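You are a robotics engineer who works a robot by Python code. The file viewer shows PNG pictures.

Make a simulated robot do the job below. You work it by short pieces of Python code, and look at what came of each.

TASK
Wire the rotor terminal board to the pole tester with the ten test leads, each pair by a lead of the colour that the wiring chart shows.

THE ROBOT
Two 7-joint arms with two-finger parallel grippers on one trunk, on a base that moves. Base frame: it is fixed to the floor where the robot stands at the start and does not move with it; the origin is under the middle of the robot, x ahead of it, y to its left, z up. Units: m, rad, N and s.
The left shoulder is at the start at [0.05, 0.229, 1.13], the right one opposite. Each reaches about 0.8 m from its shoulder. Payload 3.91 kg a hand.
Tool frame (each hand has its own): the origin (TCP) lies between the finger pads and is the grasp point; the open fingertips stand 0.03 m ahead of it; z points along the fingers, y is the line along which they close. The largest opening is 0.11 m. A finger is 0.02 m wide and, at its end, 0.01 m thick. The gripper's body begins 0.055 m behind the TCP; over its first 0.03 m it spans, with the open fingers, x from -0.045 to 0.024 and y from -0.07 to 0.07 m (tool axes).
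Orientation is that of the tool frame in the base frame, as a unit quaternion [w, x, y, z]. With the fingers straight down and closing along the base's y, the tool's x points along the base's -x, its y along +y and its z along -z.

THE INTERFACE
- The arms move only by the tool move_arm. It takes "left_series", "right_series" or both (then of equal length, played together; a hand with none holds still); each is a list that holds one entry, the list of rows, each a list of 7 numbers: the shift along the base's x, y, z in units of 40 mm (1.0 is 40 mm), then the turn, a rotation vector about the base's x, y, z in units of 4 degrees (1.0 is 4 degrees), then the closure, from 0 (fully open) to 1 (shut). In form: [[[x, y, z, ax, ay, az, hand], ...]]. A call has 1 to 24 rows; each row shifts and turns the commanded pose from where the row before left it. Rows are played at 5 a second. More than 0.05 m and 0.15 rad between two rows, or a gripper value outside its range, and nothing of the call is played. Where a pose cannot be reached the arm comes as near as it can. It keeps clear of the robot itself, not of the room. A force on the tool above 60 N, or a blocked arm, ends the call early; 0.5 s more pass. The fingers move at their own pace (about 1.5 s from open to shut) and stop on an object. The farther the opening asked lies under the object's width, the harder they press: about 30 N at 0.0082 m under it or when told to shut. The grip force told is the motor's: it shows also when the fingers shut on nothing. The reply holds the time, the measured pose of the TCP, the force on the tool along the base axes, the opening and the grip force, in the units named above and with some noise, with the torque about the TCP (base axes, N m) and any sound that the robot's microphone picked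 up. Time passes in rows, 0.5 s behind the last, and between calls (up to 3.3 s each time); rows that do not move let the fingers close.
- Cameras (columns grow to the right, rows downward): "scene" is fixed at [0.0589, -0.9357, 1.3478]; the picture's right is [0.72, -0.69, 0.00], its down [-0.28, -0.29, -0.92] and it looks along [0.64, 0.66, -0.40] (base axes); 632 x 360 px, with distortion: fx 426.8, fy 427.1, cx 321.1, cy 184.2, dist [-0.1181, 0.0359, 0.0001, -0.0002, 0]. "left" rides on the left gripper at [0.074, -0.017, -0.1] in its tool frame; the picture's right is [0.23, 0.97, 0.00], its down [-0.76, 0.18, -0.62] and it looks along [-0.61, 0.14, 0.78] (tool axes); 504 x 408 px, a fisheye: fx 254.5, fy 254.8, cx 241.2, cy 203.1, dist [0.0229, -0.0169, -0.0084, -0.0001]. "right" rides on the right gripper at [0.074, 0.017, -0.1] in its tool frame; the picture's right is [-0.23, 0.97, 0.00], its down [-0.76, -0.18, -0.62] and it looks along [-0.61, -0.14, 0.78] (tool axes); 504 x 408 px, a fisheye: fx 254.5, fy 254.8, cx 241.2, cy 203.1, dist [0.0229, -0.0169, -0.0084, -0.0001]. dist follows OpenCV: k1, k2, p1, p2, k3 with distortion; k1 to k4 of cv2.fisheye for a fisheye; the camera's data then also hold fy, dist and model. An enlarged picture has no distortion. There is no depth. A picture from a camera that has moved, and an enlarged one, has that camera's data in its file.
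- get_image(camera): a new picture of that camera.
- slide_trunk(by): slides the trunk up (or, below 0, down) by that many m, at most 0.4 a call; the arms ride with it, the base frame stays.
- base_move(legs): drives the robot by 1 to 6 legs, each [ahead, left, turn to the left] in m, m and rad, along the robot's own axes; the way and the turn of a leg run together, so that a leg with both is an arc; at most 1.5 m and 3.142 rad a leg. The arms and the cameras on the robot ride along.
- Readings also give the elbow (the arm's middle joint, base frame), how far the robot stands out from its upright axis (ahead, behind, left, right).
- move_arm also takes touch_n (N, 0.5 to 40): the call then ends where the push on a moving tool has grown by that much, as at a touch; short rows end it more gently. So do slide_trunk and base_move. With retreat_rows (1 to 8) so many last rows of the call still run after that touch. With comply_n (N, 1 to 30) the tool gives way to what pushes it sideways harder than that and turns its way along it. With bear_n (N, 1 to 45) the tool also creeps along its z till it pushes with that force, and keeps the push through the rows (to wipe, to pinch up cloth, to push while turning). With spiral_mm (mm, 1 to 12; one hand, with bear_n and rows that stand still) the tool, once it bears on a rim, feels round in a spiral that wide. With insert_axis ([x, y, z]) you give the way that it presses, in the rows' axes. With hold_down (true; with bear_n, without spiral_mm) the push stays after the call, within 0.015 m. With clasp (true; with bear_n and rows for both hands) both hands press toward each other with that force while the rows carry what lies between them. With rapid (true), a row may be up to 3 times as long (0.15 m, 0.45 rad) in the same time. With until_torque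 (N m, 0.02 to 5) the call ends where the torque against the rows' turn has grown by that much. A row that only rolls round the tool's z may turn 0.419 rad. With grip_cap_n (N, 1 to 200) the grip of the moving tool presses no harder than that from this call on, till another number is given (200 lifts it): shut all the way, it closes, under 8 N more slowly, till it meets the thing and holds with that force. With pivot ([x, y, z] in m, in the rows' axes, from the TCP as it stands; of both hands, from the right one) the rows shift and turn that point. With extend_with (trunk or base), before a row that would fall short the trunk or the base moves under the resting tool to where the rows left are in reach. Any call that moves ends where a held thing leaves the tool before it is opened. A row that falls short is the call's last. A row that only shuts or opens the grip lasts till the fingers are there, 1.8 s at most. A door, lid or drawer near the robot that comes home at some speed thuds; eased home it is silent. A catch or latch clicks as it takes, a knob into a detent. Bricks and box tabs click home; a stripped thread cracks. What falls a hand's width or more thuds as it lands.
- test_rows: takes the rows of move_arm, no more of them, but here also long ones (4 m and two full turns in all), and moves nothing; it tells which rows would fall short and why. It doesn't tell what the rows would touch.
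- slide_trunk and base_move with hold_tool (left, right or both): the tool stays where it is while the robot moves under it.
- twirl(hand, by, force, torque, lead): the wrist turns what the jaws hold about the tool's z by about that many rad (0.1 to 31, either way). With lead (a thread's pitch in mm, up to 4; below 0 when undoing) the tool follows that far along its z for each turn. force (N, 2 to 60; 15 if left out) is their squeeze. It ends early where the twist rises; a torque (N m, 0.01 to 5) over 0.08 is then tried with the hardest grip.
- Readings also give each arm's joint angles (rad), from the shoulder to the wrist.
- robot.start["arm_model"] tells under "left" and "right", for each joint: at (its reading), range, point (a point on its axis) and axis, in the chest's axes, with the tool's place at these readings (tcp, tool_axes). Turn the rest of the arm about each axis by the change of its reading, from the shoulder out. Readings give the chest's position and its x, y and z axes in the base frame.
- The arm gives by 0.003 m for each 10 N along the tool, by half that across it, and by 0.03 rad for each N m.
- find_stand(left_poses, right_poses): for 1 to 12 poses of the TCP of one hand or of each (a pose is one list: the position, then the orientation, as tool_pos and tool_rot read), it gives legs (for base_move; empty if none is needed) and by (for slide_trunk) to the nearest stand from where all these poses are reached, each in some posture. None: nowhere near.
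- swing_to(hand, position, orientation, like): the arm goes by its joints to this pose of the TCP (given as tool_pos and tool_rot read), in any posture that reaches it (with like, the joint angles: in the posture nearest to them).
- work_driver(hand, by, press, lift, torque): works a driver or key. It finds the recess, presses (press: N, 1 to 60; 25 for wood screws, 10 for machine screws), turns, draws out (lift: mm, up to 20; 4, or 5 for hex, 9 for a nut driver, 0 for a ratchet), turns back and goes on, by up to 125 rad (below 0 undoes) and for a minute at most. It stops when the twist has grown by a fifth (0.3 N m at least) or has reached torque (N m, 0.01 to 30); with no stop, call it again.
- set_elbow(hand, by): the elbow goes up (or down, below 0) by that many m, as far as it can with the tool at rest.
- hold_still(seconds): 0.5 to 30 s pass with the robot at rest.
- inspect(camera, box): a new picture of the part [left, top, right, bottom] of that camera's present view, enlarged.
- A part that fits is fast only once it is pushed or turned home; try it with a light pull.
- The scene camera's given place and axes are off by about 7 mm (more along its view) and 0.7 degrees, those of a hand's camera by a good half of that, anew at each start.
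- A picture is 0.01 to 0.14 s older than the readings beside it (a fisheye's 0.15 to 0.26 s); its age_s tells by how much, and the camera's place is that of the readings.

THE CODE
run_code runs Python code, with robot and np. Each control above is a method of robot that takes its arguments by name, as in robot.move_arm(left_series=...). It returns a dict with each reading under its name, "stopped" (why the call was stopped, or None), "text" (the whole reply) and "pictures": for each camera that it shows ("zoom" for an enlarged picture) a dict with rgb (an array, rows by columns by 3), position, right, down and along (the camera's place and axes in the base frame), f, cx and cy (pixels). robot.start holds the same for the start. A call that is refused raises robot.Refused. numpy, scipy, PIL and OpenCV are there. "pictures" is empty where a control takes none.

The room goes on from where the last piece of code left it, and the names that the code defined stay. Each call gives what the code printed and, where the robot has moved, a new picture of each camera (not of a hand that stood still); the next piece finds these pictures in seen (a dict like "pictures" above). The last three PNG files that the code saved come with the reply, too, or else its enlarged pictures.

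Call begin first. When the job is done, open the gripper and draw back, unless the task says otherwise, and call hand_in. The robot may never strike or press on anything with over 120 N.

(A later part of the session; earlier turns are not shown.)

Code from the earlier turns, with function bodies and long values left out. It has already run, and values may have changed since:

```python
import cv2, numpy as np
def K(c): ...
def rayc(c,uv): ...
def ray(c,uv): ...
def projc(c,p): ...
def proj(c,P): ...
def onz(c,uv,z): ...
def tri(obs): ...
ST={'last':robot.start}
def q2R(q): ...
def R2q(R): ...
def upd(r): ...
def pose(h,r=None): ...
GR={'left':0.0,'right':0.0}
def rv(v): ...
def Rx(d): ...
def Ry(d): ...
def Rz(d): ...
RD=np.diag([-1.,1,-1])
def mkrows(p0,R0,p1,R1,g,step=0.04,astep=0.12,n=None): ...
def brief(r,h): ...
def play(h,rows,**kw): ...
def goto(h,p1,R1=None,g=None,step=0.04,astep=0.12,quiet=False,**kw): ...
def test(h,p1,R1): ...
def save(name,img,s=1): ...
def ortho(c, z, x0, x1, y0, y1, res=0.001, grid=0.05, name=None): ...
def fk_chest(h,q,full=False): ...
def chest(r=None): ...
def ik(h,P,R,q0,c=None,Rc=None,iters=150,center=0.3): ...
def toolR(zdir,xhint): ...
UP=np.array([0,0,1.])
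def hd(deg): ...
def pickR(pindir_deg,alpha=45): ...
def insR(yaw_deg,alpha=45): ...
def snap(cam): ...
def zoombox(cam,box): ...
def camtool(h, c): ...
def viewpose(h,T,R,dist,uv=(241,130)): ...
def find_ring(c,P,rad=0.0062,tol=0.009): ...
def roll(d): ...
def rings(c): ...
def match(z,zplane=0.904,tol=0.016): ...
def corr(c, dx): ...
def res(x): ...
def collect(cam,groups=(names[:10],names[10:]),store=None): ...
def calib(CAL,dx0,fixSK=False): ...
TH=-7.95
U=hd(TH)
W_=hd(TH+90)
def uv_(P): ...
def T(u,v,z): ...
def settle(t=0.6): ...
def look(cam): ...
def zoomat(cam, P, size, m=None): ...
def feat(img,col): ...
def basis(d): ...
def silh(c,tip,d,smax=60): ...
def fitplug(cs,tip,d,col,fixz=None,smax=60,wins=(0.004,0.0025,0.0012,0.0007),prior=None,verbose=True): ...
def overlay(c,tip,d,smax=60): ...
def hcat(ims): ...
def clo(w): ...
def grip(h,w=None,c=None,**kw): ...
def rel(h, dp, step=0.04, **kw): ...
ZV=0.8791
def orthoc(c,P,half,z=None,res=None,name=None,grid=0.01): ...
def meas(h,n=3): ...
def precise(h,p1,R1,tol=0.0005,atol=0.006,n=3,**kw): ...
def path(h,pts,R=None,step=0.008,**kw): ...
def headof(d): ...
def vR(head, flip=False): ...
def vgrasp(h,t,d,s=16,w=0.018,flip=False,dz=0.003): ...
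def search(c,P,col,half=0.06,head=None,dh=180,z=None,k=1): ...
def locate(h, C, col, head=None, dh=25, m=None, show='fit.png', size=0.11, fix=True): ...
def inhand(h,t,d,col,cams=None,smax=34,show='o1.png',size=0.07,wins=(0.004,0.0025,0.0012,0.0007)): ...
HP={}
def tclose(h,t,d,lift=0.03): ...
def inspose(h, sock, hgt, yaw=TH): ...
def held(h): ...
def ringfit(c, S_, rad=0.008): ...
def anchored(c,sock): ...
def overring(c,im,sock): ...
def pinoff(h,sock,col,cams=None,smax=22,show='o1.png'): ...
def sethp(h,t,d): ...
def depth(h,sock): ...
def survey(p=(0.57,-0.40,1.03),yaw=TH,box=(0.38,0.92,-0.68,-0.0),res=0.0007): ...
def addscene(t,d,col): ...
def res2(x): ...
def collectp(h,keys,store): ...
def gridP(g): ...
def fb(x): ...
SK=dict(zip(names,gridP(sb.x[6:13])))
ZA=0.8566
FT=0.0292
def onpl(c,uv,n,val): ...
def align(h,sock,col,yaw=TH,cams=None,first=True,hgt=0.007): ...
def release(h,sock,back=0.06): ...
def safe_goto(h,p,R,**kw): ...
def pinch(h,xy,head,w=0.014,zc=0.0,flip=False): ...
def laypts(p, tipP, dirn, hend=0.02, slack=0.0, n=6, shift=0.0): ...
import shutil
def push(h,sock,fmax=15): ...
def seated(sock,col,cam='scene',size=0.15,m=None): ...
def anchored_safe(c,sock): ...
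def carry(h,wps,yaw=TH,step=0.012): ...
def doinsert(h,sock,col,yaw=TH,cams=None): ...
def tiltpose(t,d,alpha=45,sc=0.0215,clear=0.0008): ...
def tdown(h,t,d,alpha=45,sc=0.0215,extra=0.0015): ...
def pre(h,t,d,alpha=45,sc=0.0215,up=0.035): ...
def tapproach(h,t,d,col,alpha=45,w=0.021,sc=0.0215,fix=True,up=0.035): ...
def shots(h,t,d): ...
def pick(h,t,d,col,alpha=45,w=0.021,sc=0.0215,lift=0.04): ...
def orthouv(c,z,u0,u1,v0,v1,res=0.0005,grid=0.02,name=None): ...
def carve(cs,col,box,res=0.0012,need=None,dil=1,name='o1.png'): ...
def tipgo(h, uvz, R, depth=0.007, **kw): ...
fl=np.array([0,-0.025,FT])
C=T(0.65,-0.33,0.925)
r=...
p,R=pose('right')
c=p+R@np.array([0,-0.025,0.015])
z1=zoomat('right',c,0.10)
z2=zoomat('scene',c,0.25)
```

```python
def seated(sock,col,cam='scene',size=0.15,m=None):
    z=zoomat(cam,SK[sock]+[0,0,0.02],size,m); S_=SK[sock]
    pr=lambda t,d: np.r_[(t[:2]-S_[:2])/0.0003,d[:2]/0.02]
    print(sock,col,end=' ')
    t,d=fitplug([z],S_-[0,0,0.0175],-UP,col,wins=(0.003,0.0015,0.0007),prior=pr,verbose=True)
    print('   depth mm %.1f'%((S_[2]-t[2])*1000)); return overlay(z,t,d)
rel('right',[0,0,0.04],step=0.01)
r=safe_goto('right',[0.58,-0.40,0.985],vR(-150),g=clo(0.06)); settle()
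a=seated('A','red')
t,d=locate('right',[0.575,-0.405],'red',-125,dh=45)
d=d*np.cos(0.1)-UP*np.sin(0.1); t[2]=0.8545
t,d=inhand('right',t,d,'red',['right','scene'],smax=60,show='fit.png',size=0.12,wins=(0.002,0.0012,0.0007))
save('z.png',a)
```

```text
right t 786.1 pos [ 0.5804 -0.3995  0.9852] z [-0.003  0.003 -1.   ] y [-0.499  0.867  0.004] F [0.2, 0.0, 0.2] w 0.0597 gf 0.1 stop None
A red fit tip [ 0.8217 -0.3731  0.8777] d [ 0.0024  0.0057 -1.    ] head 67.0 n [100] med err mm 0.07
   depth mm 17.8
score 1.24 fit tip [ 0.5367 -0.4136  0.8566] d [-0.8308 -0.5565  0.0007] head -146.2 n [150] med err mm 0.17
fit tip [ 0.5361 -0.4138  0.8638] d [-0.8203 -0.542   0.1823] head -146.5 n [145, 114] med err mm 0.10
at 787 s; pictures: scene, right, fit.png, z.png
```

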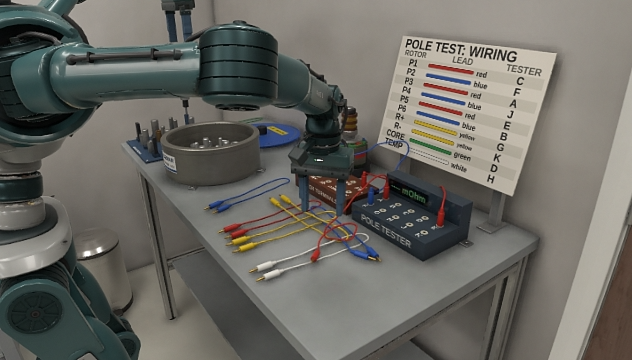

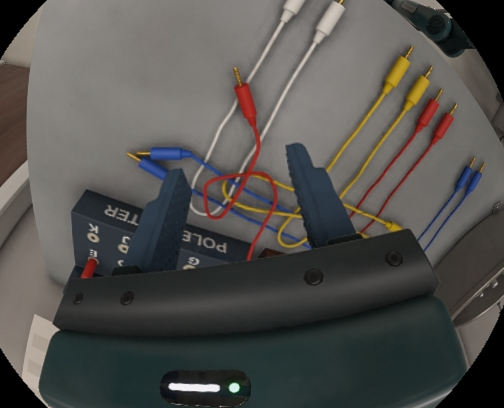

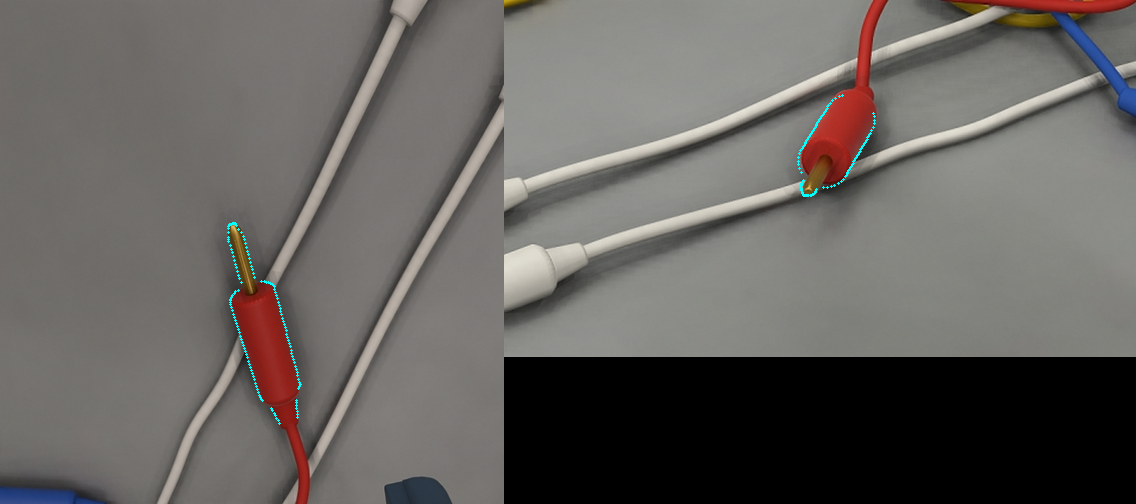

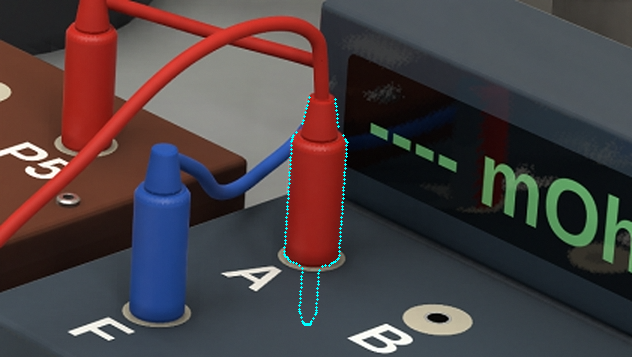

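```python
def vgrasp(h,t,d,s=16,w=0.018,flip=False,below=0.004):
    # fingertips 'below' under the plug's axis at s
    R=vR(headof(d),flip); c=np.array(t)-d*(0.018+s/1000); c[2]=max(ZV+0.0005,c[2]-below+FT)
    GR[h]=clo(w)
    safe_goto(h,np.r_[c[:2],max(pose(h)[0][2],c[2]+0.05)],R,quiet=True)
    r=goto(h,c+[0,0,0.03],R,quiet=True); p,_=precise(h,c+[0,0,0.016],R,tol=0.0009,atol=0.01,n=2)
    r=rel(h,[0,0,c[2]-p[2]],step=0.002,touch_n=4); brief(r,h)
    r=grip(h,c=1.0); r=settle(); print('width',r[h+'_gripper_width']); return r
r=vgrasp('right',t,d,s=10,w=0.019,below=0.0045)
p,R=pose('right')
r=rel('right',[0,0,0.015],step=0.005); settle(); z1=zoomat('scene',p-[0,0,0.02],0.2)
r=goto('right',[0.545,-0.46,p[2]+0.012],vR(-130),step=0.006,astep=0.06)
r=rel('right',[0,0,-0.016],step=0.002,touch_n=2.5); settle()
r=grip('right',w=0.02); settle(1.0); rel('right',[0,0,0.09],step=0.01); settle(2.0)
z=zoombox('scene',[260,160,440,320])
```

```text
precise 1 err mm [ 1.1  0.8 -1.1] deg 0.19
right t 793.9 pos [ 0.5598 -0.3968  0.8856] z [-0.001 -0.002 -1.   ] y [-0.55   0.835 -0.001] F [0.0, -0.4, 0.0] w 0.0196 gf 0.0 stop None
width 0.0114
right t 799.0 pos [ 0.5439 -0.4607  0.8995] z [ 0.007 -0.001 -1.   ] y [-0.765  0.643 -0.006] F [-0.1, 0.1, -0.2] w 0.0114 gf 30.4 stop None
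at 808 s; pictures: scene, right, 1347_zoom.png, 1355_zoom.png
```

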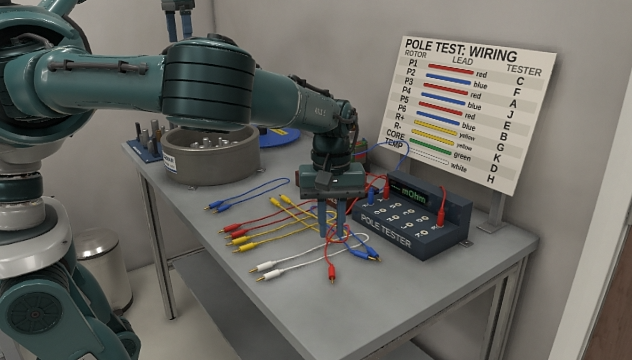

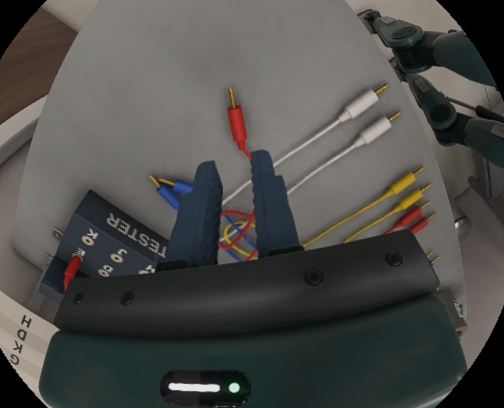

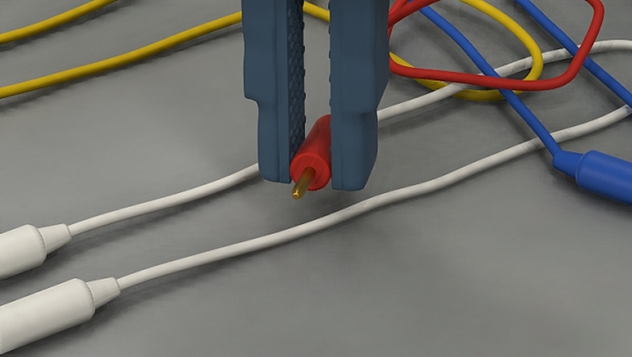

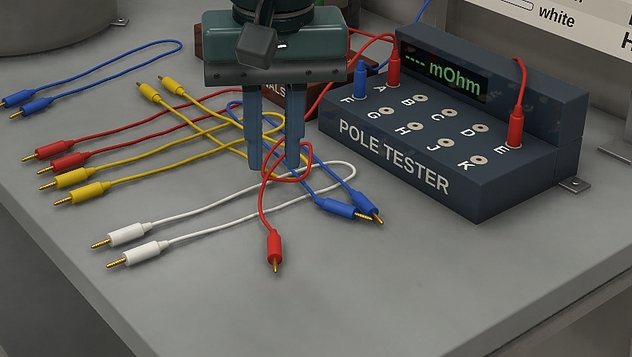

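```python
t,d=locate('right',[0.55,-0.455],'red',-130,dh=30)
t,d=inhand('right',t,d,'red',['right','scene'],smax=60,show='fit0.png',size=0.12,wins=(0.002,0.0012,0.0007))
if abs(d[2])<0.04:
    t[2]=ZA; d[2]=0
    ok=pick('right',t,d,'red',alpha=52,sc=0.0225)
    z=zoombox('scene',[260,140,440,320]); save('z.png',z['rgb'])
```

```text
score 1.27 fit tip [ 0.5267 -0.4842  0.8566] d [-0.6892 -0.7246  0.0006] head -133.6 n [151] med err mm 0.12
fit tip [ 0.5261 -0.4845  0.8594] d [-0.689  -0.7242  0.0296] head -133.6 n [147, 53] med err mm 0.21
[1.525, 0.574, -2.187, 1.223, 1.562, -1.587, -0.286]
score 1.29 fit tip [ 0.5259 -0.4837  0.8566] d [-0.6888 -0.725  -0.0007] head -133.5 n [151] med err mm 0.09
precise 1 err mm [2.2 1.2 1.5] deg 0.33
stop dz mm 0.0 F [-1.5, -0.6, 0.0]
right t 819.5 pos [ 0.5624 -0.4466  0.8803] z [-0.42  -0.446 -0.79 ] y [-0.725  0.689 -0.003] F [-0.8, 0.2, -0.1] w 0.0117 gf 30.1 stop None
right t 821.9 pos [ 0.5618 -0.4469  0.9199] z [-0.42  -0.446 -0.79 ] y [-0.725  0.689 -0.003] F [-0.5, -0.3, -0.5] w 0.0117 gf 30.4 stop None
expected in tool [0.0263 0.     0.0507] [0.7846 0.     0.62  ]
at 822 s; pictures: scene, right, fit.png, o1.png, z.png
```

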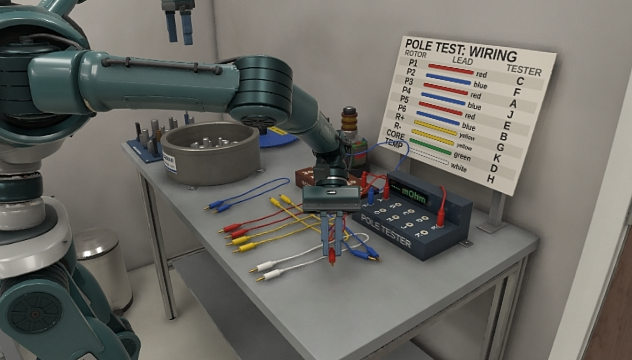

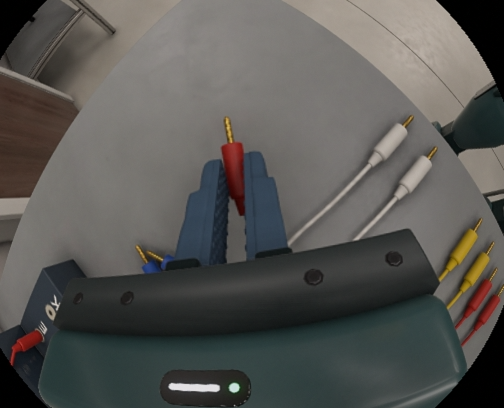

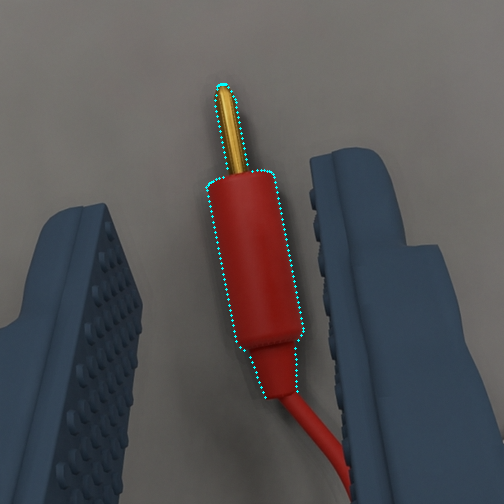

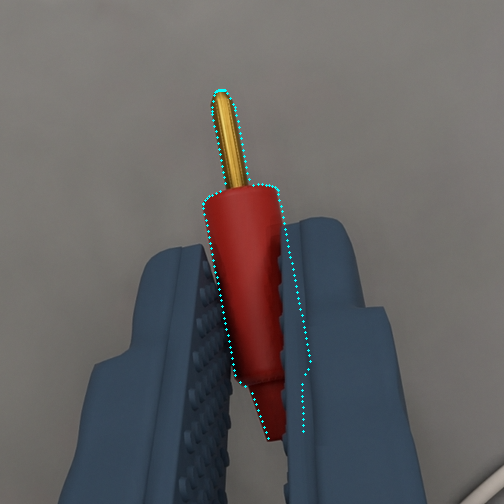

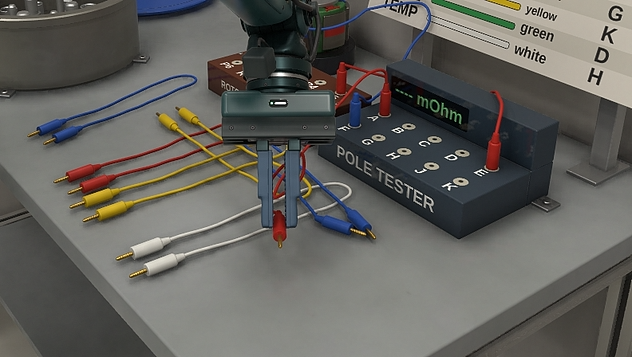

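```python
p0,R0=pose('right'); safe_goto('right',p0+[0.04,0.02,0.07],R0,step=0.015,quiet=True)
carry('right',[(0.72,-0.31,1.02),(0.83,-0.28,1.13),(0.925,-0.24,1.15)])
z=zoombox('scene',[280,50,500,270])
```

```text
right t 834.4 pos [ 0.8592 -0.3639  1.2045] z [ 0.777 -0.111 -0.62 ] y [ 0.139  0.99  -0.004] F [0.1, -0.1, -0.7] w 0.0117 gf 29.6 stop None
[1.754, 0.483, -1.689, 0.983, 1.211, -0.862, 0.67] [0.4243, -0.4272, 1.2969]
at 835 s; pictures: scene, right, 1396_zoom.png
```

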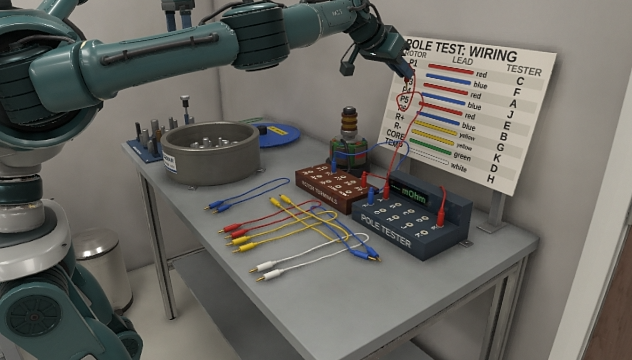

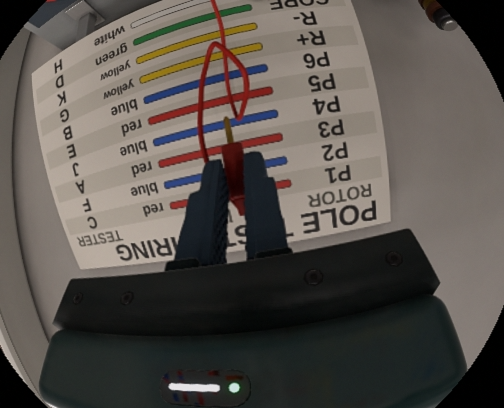

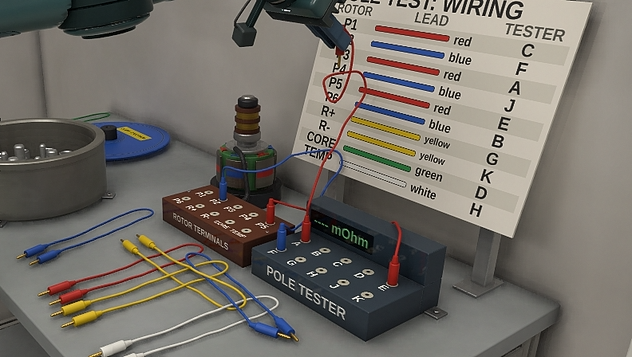

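```python
carry('right',[(0.933,-0.18,1.07),(0.935,-0.15,0.985)],step=0.008)
z=zoombox('scene',[290,90,470,240])
```

```text
right t 841.3 pos [ 0.882  -0.2741  1.0405] z [ 0.779 -0.112 -0.618] y [ 0.139  0.99  -0.003] F [0.5, 0.0, -0.6] w 0.0117 gf 30.2 stop None
[1.47, 0.239, -1.744, 0.817, 0.892, -0.689, 0.998] [0.4593, -0.3601, 1.2177]
at 841 s; pictures: scene, right, 1403_zoom.png
```

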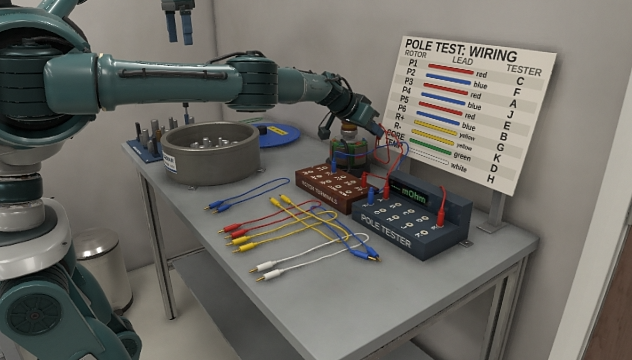

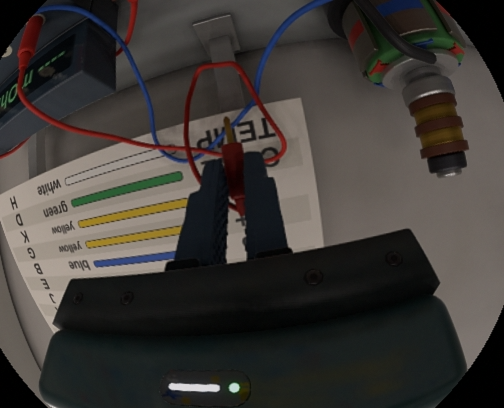

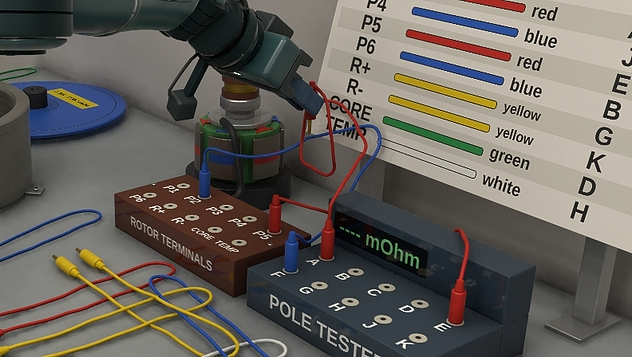

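```python
carry('right',[(0.93,-0.14,0.925),(0.862,-0.13,0.925),(0.864,-0.0895,0.925)],step=0.006)
z=zoombox('scene',[290,110,470,240])
```

```text
right t 849.3 pos [ 0.8182 -0.2036  0.9768] z [ 0.777 -0.11  -0.62 ] y [ 0.138  0.99  -0.002] F [-0.5, 0.2, 0.2] w 0.0117 gf 30.5 stop None
[1.396, 0.258, -1.817, 1.141, 0.565, -0.852, 1.433] [0.4557, -0.3612, 1.1937]
at 849 s; pictures: scene, right, 1412_zoom.png
```

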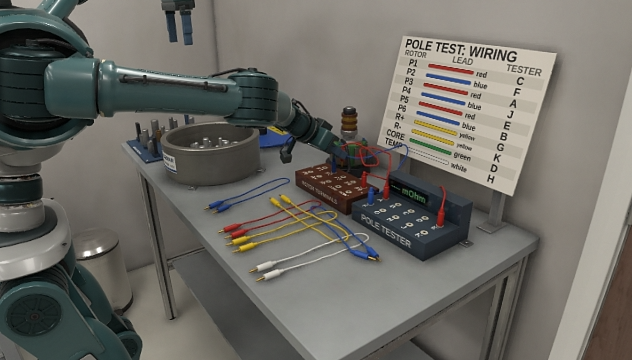

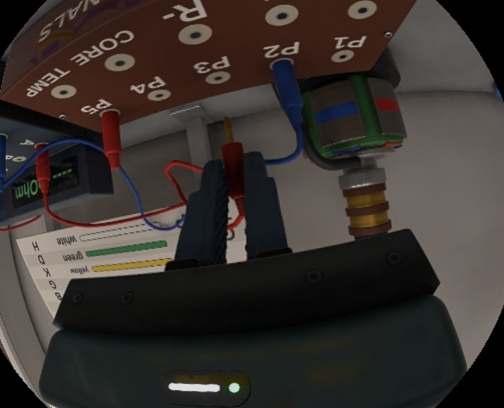

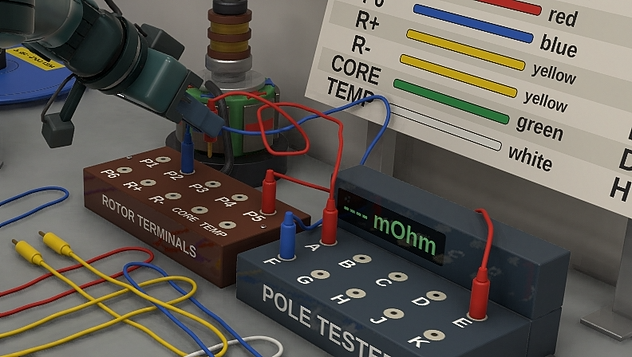

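```python
def release(h,sock,back=0.06):
    r=grip(h,w=0.022); settle(0.5)
    p,R=pose(h); r=rel(h,-back*R[:,2],step=0.006,touch_n=3)
    if r['stopped']: print('RETREAT STOPPED',r['stopped'],r[h+'_force'])
    else:
        r=rel(h,-0.03*U+[0,0,0.03],step=0.006,touch_n=3)
        if r['stopped']: print('RETREAT2 STOPPED',r['stopped'],r[h+'_force'])
    settle(1.0)
    zs=zoomat('scene',SK[sock]+[0,0,0.015],0.15); z=zoombox('scene',[280,120,500,300])
    save('o1.png',hcat([ST['zin']['rgb'],zs['rgb']])); save('z.png',z['rgb'])
doinsert('right','P3','red')
```

```text
fit tip [ 0.8404 -0.2073  0.9246] d [-0.0308  0.009  -0.9995] head 163.7 n [79, 76] med err mm 0.35
in hand (array([ 0.027 , -0.0005,  0.05  ]), array([0.8041, 0.    , 0.5945])) change mm [ 0.8 -0.5 -0.7]
pin-sock mm [ 0.12 -0.61  7.84] lean [2.  0.2] anch [[0.1, -0.5, 0.6], [-0.1, 0.0, -0.1]]
pin-sock mm [ 0.08 -0.58  8.95] lean [1.5 0.2] anch [[0.1, 0.2, 0.1], [-0.1, 0.0, -0.0]]
pin-sock mm [0.09 0.86 8.8 ] lean [1.9 0.2] anch [[-0.2, -0.1, -0.3], [-0.1, 0.0, -0.1]]
pin-sock mm [0.15 0.75 8.88] lean [2.  0.2] anch [[-0.2, -0.1, -0.4], [-0.1, 0.0, -0.1]]
pin-sock mm [ 0.12 -0.83  8.78] lean [1.8 0.3] anch [[-0.1, -0.6, 0.1], [-0.1, 0.0, -0.1]]
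not inserted 0.0008390027509690968
at 856 s; pictures: scene, right, fit.png, o1.png, al.png
```

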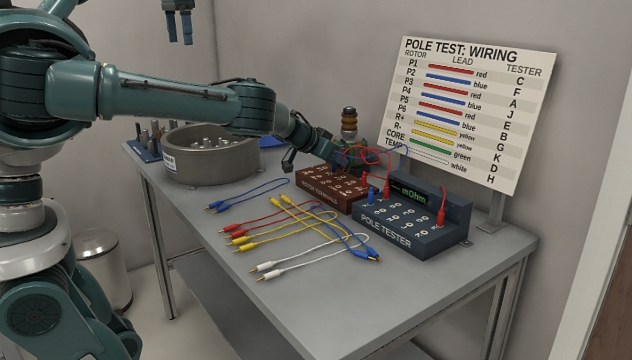

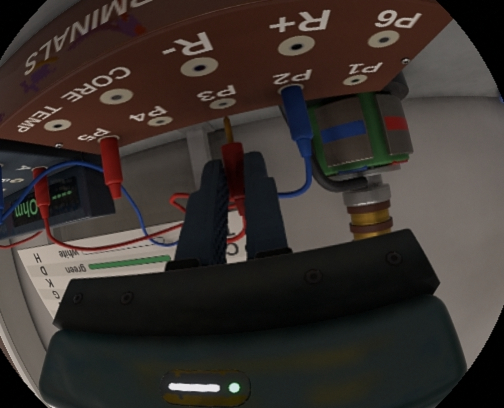

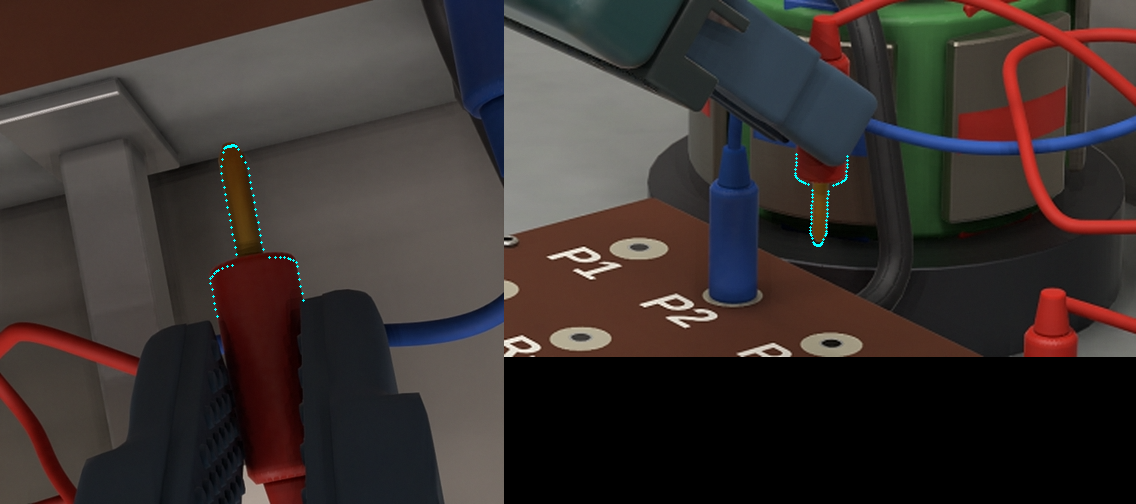

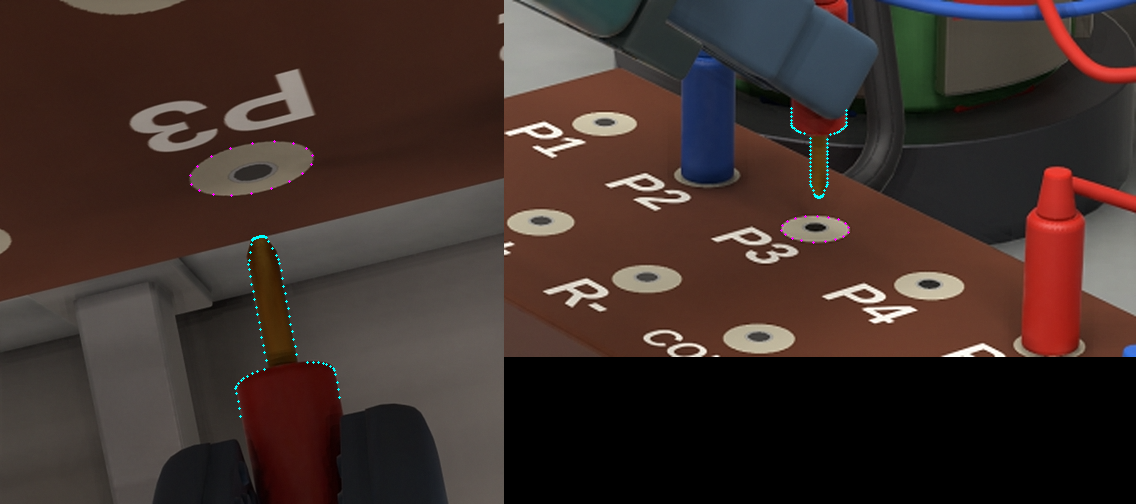

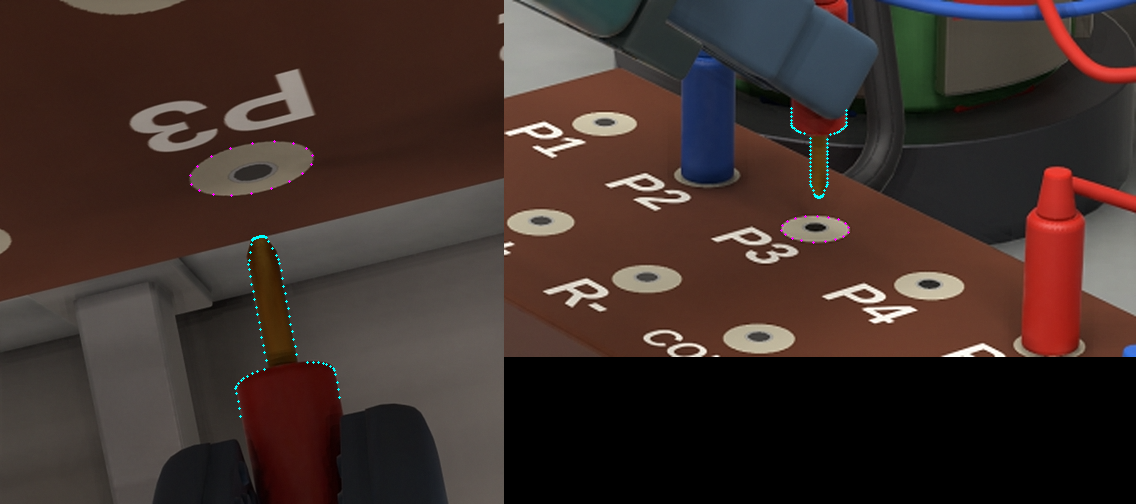

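```python
def align(h,sock,col,yaw=TH,cams=None,first=True,hgt=0.007):
    cams=cams or [h,'scene']
    if first:
        t,d=held(h); t,d=inhand(h,t,d,col,cams,smax=24,show='fit.png'); old=HP[h]; p,R=pose(h); tt=R.T@(t-p)
        print('in hand',tt,R.T@d,'change mm',((tt-old[0])*1000).round(1))
        if np.linalg.norm(tt-old[0])>0.005 or (R.T@d)@old[1]<np.cos(0.09): print('LARGE CHANGE'); return None
        HP[h]=(tt,old[1])
        p,R=inspose(h,sock,hgt,yaw); r=goto(h,p,R,step=0.006,quiet=True); settle()
    leaned=False
    for i in range(7):
        t,d=pinoff(h,sock,col,cams); e=SK[sock]-t; e[2]=0; sethp(h,t,d); en=np.linalg.norm(e)
        if en>0.006: break
        if np.hypot(d[0],d[1])>0.022 and not leaned:
            leaned=True; p,R=pose(h); Rc=rv(np.cross(d,-UP)); R1=Rc@R
            goto(h,SK[sock]+[0,0,hgt]-R1@HP[h][0],R1,step=0.004,astep=0.02,quiet=True); settle(); continue
        if en<(0.00055 if i<3 else 0.0009) or i==6: break
        rel(h,e*(0.9 if en>0.001 else 0.7)); settle()
    return en
def doinsert(h,sock,col,yaw=TH,cams=None,first=True):
    e=align(h,sock,col,yaw,cams,first)
    shutil.copy('o1.png','al.png')
    if e is not None and e<0.00095 and push(h,sock):
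        release(h,sock); seated(sock,col); return True
    print('not inserted',e); return False
doinsert('right','P3','red',first=False)
```

```text
pin-sock mm [0.89 0.25 8.68] lean [1.8 0.1] anch [[0.3, 0.9, 0.1], [-0.1, 0.0, -0.0]]
pin-sock mm [-0.19 -0.06  7.36] lean [-0.1  0.1] anch [[-0.3, -1.1, -0.0], [-0.1, 0.2, 0.1]]
push -3.6/1 -1.4/-1 -0.2/4 4.9/2 7.6/2 9.7/2 11.7/4 12.5/9 17.1/8 16.9/8 16.8/11 16.9/13 16.8/15 F [-0.3, -0.3, 15.4]
pull 16.8/13 16.9/10 16.9/6 16.8/5 16.9/2 16.9/2 16.8/1 16.8/2 16.8/2 16.8/1 16.9/-0 F [3.9, 1.8, -0.5]
P3 red fit tip [ 0.8446 -0.2088  0.8774] d [-0.0185 -0.012  -0.9998] head -147.1 n [98] med err mm 0.13
   depth mm 18.1
at 893 s; pictures: scene, right, al.png, o1.png, z.png
```

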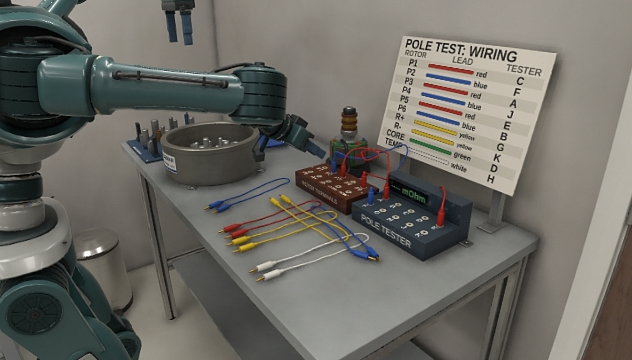

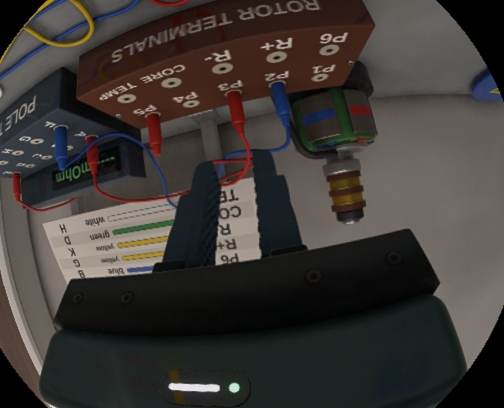

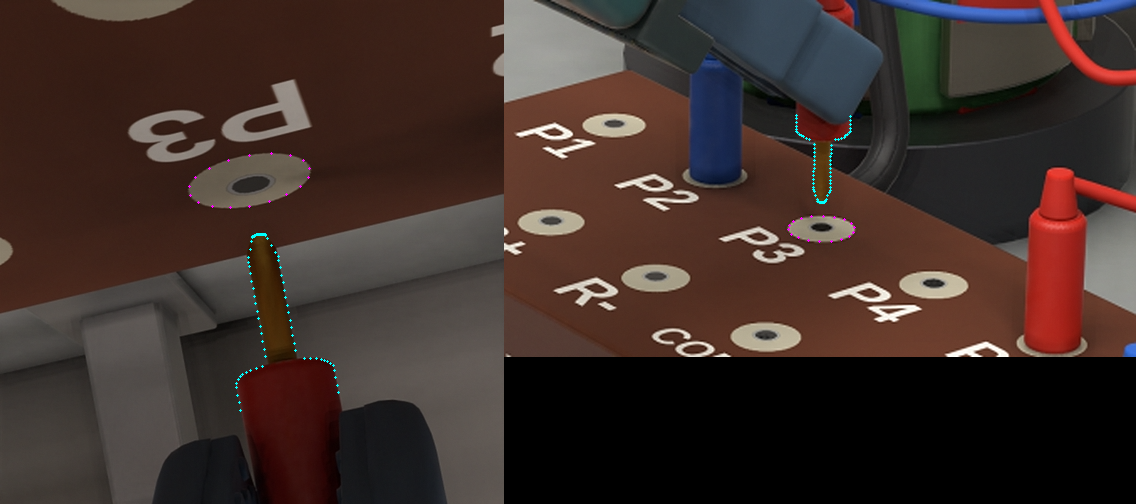

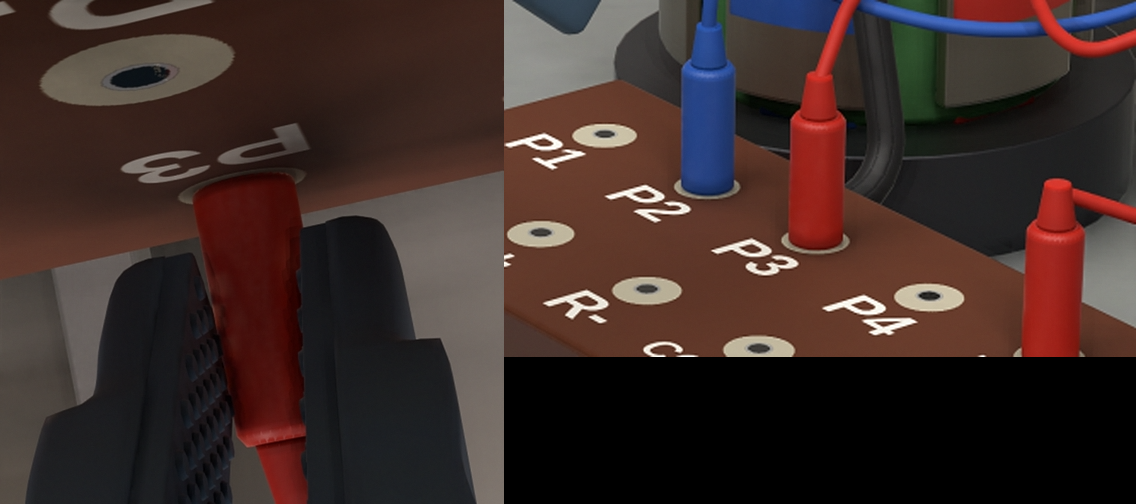

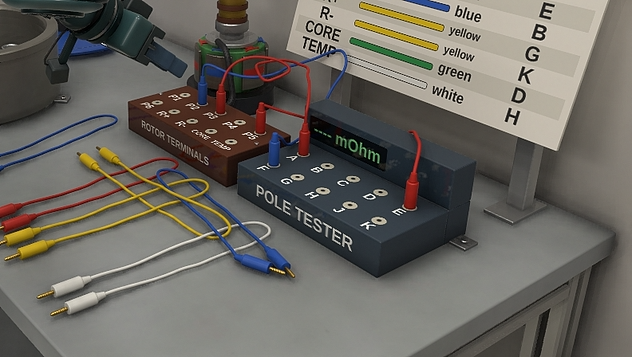

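```python
r=safe_goto('right',T(0.63,-0.20,1.06),Rz(TH)@RD,g=clo(0.11)); settle()
m=look('right'); z=zoomat('right',T(0.62,-0.17,0.853),0.42,m); orthouv(z,0.853,0.44,0.82,-0.46,0.08,res=0.0005,name='o1.png');
```

```text
right t 895.1 pos [ 0.5973 -0.2845  1.0605] z [ 0.004  0.004 -1.   ] y [0.142 0.99  0.004] F [0.3, 0.1, 0.0] w 0.1098 gf 0.2 stop None
at 896 s; pictures: scene, right, o1.png
```

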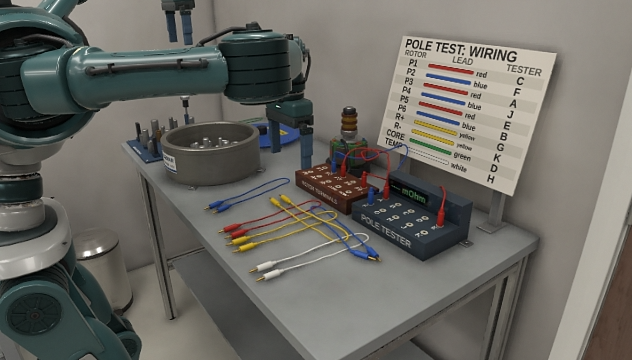

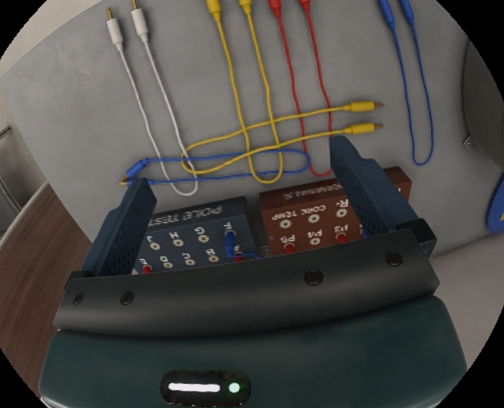

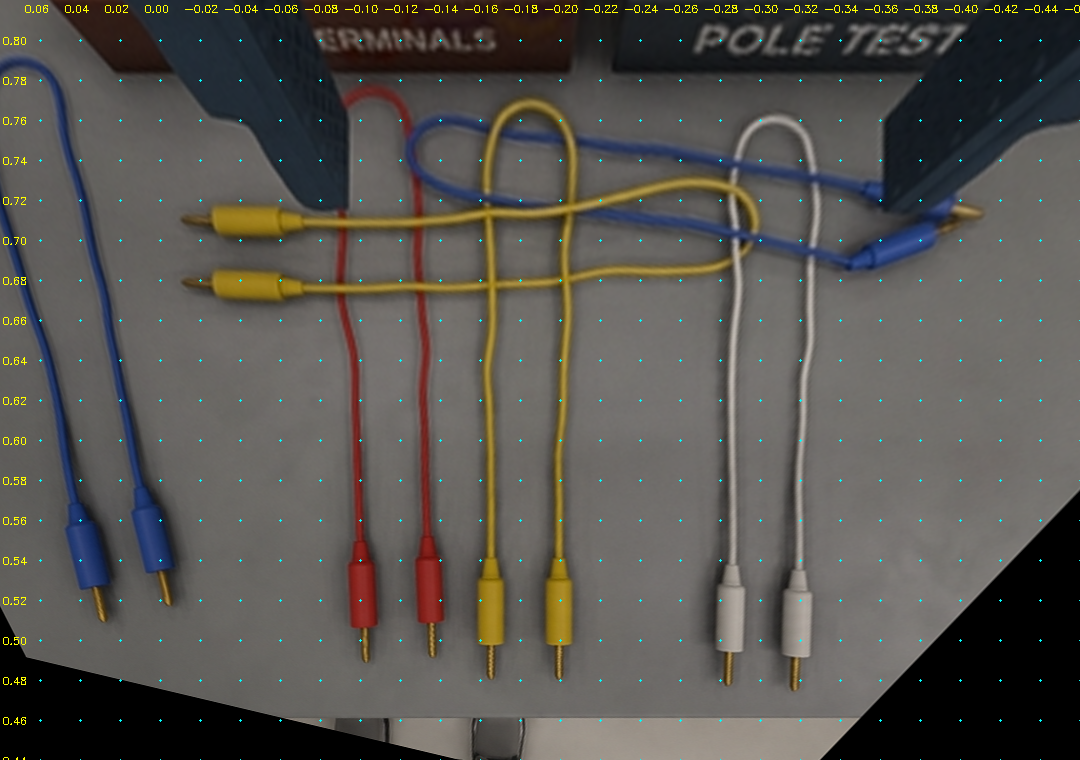

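```python
c=T(0.648,-0.114,0)
w=pinch('right',c[:2],TH+180,w=0.047)
if w>0.001:
    rel('right',[0,0,0.003],step=0.003)
    p=pose('right')[0]; r=goto('right',T(0.60,-0.075,p[2]),step=0.005); r=goto('right',T(0.565,-0.04,p[2]+0.004),step=0.005); settle()
z=zoombox('scene',[190,170,370,300])
```

```text
precise 1 err mm [-1.6 -0.8 -0.2] deg 0.15
right t 904.1 pos [ 0.6254 -0.2024  0.8831] z [ 0.     0.002 -1.   ] y [0.136 0.991 0.002] F [0.3, 0.0, 1.9] w 0.0473 gf 0.0 stop stopped in row 7 (right hand): the force on the tool changed by as much as was asked; the commanded pose now lies on the row's line, as far along as the tool got
width 0.0002
at 906 s; pictures: scene, right, 1541_zoom.png
```

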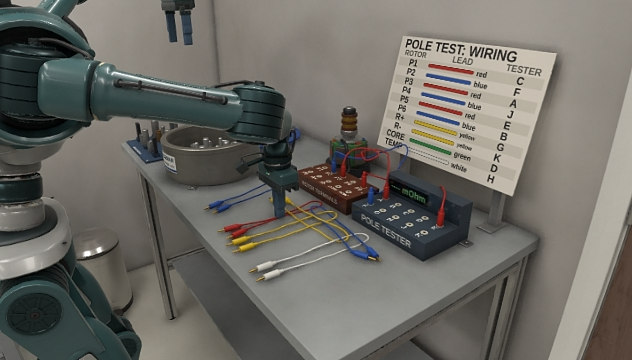

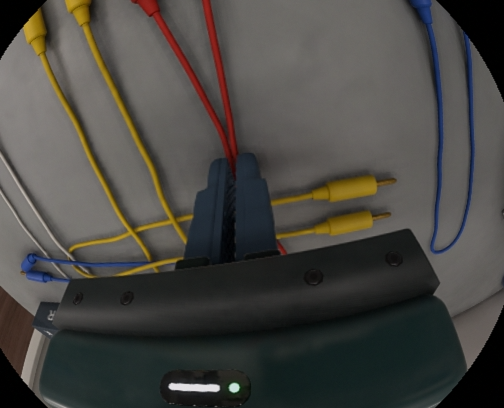

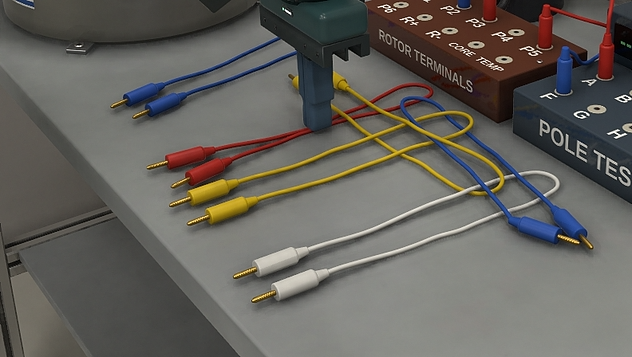

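```python
rel('right',[0,0,0.008],step=0.004); grip('right',w=0.026); settle(1.0)
zh=zoomat('right',T(0.648,-0.114,0.852),0.08); save('o1.png',zh['rgb'])
p=pose('right')[0]
r=rel('right',[0,0,ZV-p[2]-0.0005],step=0.002,touch_n=4); brief(r,'right')
if r['right_tool_pos'][2]<0.8812:
    r=grip('right',c=1.0); r=settle(); print(r['right_gripper_width'])
```

```text
right t 910.0 pos [ 0.6257 -0.2036  0.8832] z [ 0.     0.004 -1.   ] y [0.144 0.99  0.004] F [-0.4, -0.4, 0.1] w 0.0258 gf 0.0 stop stopped in row 5 (right hand): the force on the tool changed by as much as was asked; the commanded pose now lies on the row's line, as far along as the tool got
at 910 s; pictures: scene, right, o1.png
```

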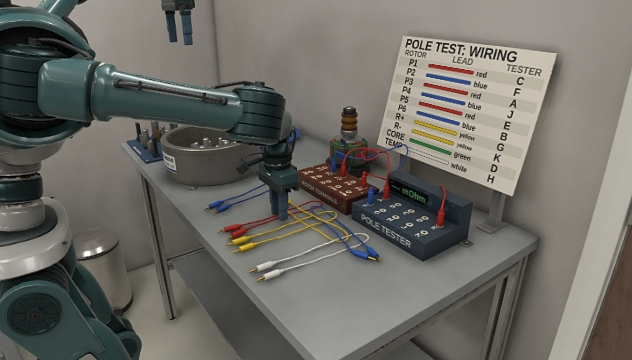

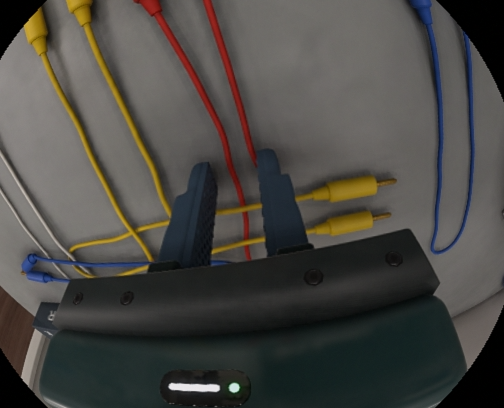

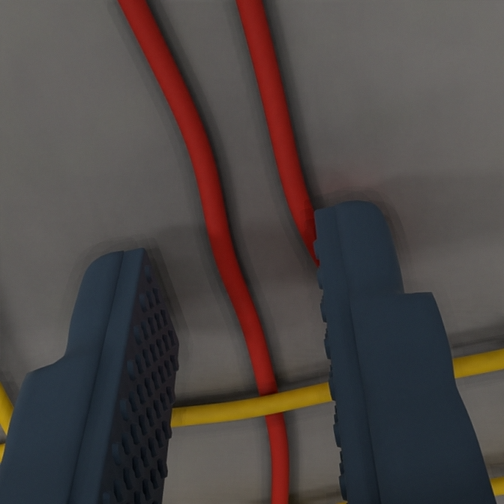

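```python
rel('right',[0,0,0.012],step=0.004); GR['right']=clo(0.038); rel('right',0.008*W_-0.004*U); settle(1.0)
p=pose('right')[0]; print(uv_(p))
zh=zoomat('right',T(0.645,-0.108,0.852),0.09); orthouv(zh,0.852,0.60,0.69,-0.15,-0.06,res=0.00015,grid=0.01,name='o1.png')
r=rel('right',[0,0,ZV-p[2]-0.0005],step=0.002,touch_n=4); brief(r,'right')
if r['right_tool_pos'][2]<0.8812:
    r=grip('right',c=1.0); r=settle(); print(r['right_gripper_width'])
```

```text
[[ 0.644  -0.1065  0.8949]]
right t 914.8 pos [ 0.6223 -0.1938  0.8816] z [ 0.002  0.004 -1.   ] y [0.144 0.99  0.004] F [-0.1, -0.4, 3.9] w 0.0382 gf 0.8 stop None
at 915 s; pictures: scene, right, o1.png
```

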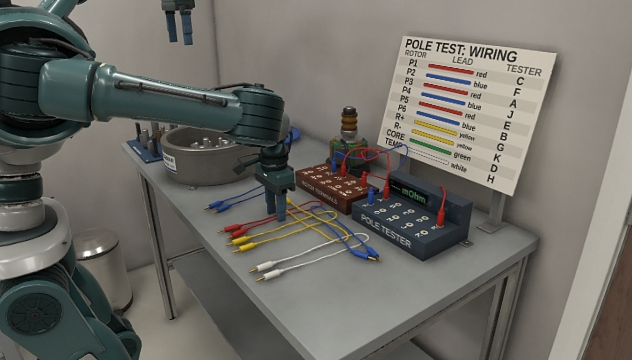

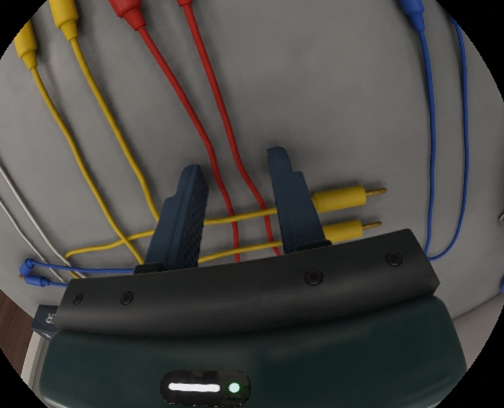

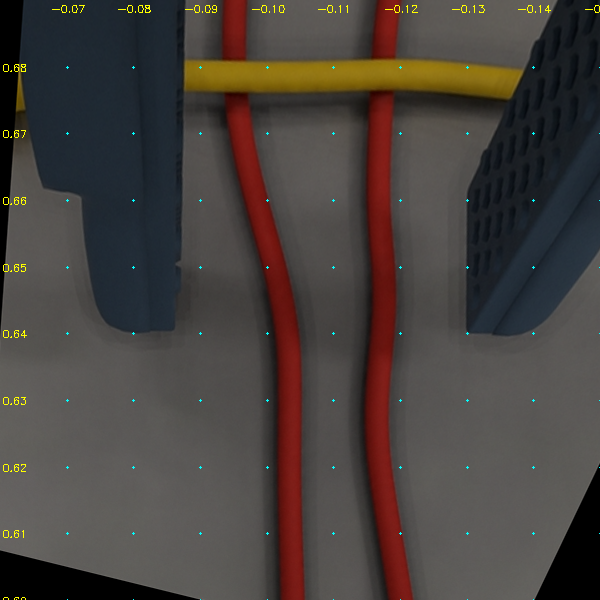

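```python
rel('right',[0,0,0.0008],step=0.002)
r=grip('right',c=1.0); r=settle(); w=r['right_gripper_width']; print(w,r['right_force'])
if w>0.001:
    rel('right',[0,0,0.004],step=0.003); settle()
    p=pose('right')[0]; r=goto('right',T(0.60,-0.075,p[2]),step=0.005); r=goto('right',T(0.565,-0.04,p[2]+0.004),step=0.005); settle()
z=zoombox('scene',[190,170,370,300])
```

```text
0.0041 [-0.1, -0.3, 2.9]
right t 920.9 pos [ 0.5852 -0.1596  0.8832] z [ 0.  0. -1.] y [0.146 0.989 0.   ] F [-0.3, -0.2, -0.7] w 0.0041 gf 30.1 stop None
right t 923.5 pos [ 0.5533 -0.1167  0.8877] z [ 0.002 -0.002 -1.   ] y [ 0.146  0.989 -0.002] F [0.2, 0.3, -0.3] w 0.0041 gf 29.9 stop None
at 924 s; pictures: scene, right, 1565_zoom.png
```

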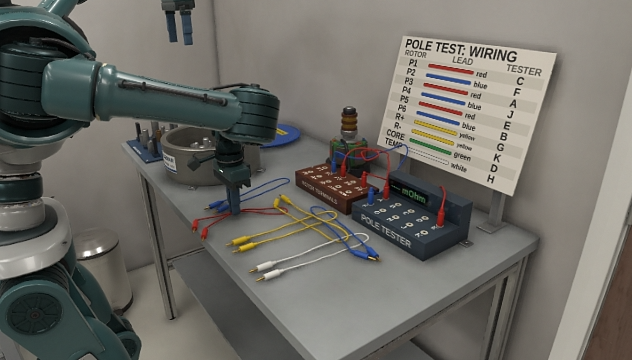

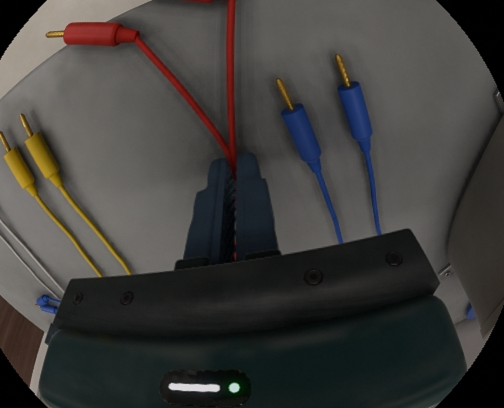

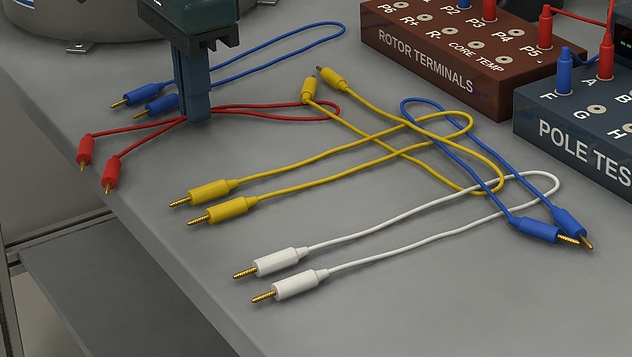

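```python
p=pose('right')[0]; r=goto('right',T(0.535,-0.045,p[2]+0.01),step=0.005); settle(); z=zoombox('scene',[180,170,360,300])
r=goto('right',T(0.53,-0.06,p[2]+0.07),step=0.008); r=goto('right',T(0.54,-0.10,1.05),step=0.008); settle(1.0)
z=zoombox('scene',[180,130,360,300])
```

```text
right t 926.2 pos [ 0.5239 -0.1167  0.8967] z [ 0.004  0.002 -1.   ] y [0.144 0.99  0.002] F [-0.8, 0.1, 0.3] w 0.0041 gf 30.1 stop None
right t 929.1 pos [ 0.5166 -0.1331  0.9582] z [ 0.002  0.002 -1.   ] y [0.144 0.99  0.002] F [-0.7, -0.3, -0.2] w 0.0041 gf 30.0 stop None
right t 932.2 pos [ 0.5209 -0.1736  1.0485] z [ 0.002  0.004 -1.   ] y [0.142 0.99  0.004] F [-0.6, 0.3, -0.9] w 0.0041 gf 30.6 stop None
at 933 s; pictures: scene, right, 1569_zoom.png, 1573_zoom.png
```

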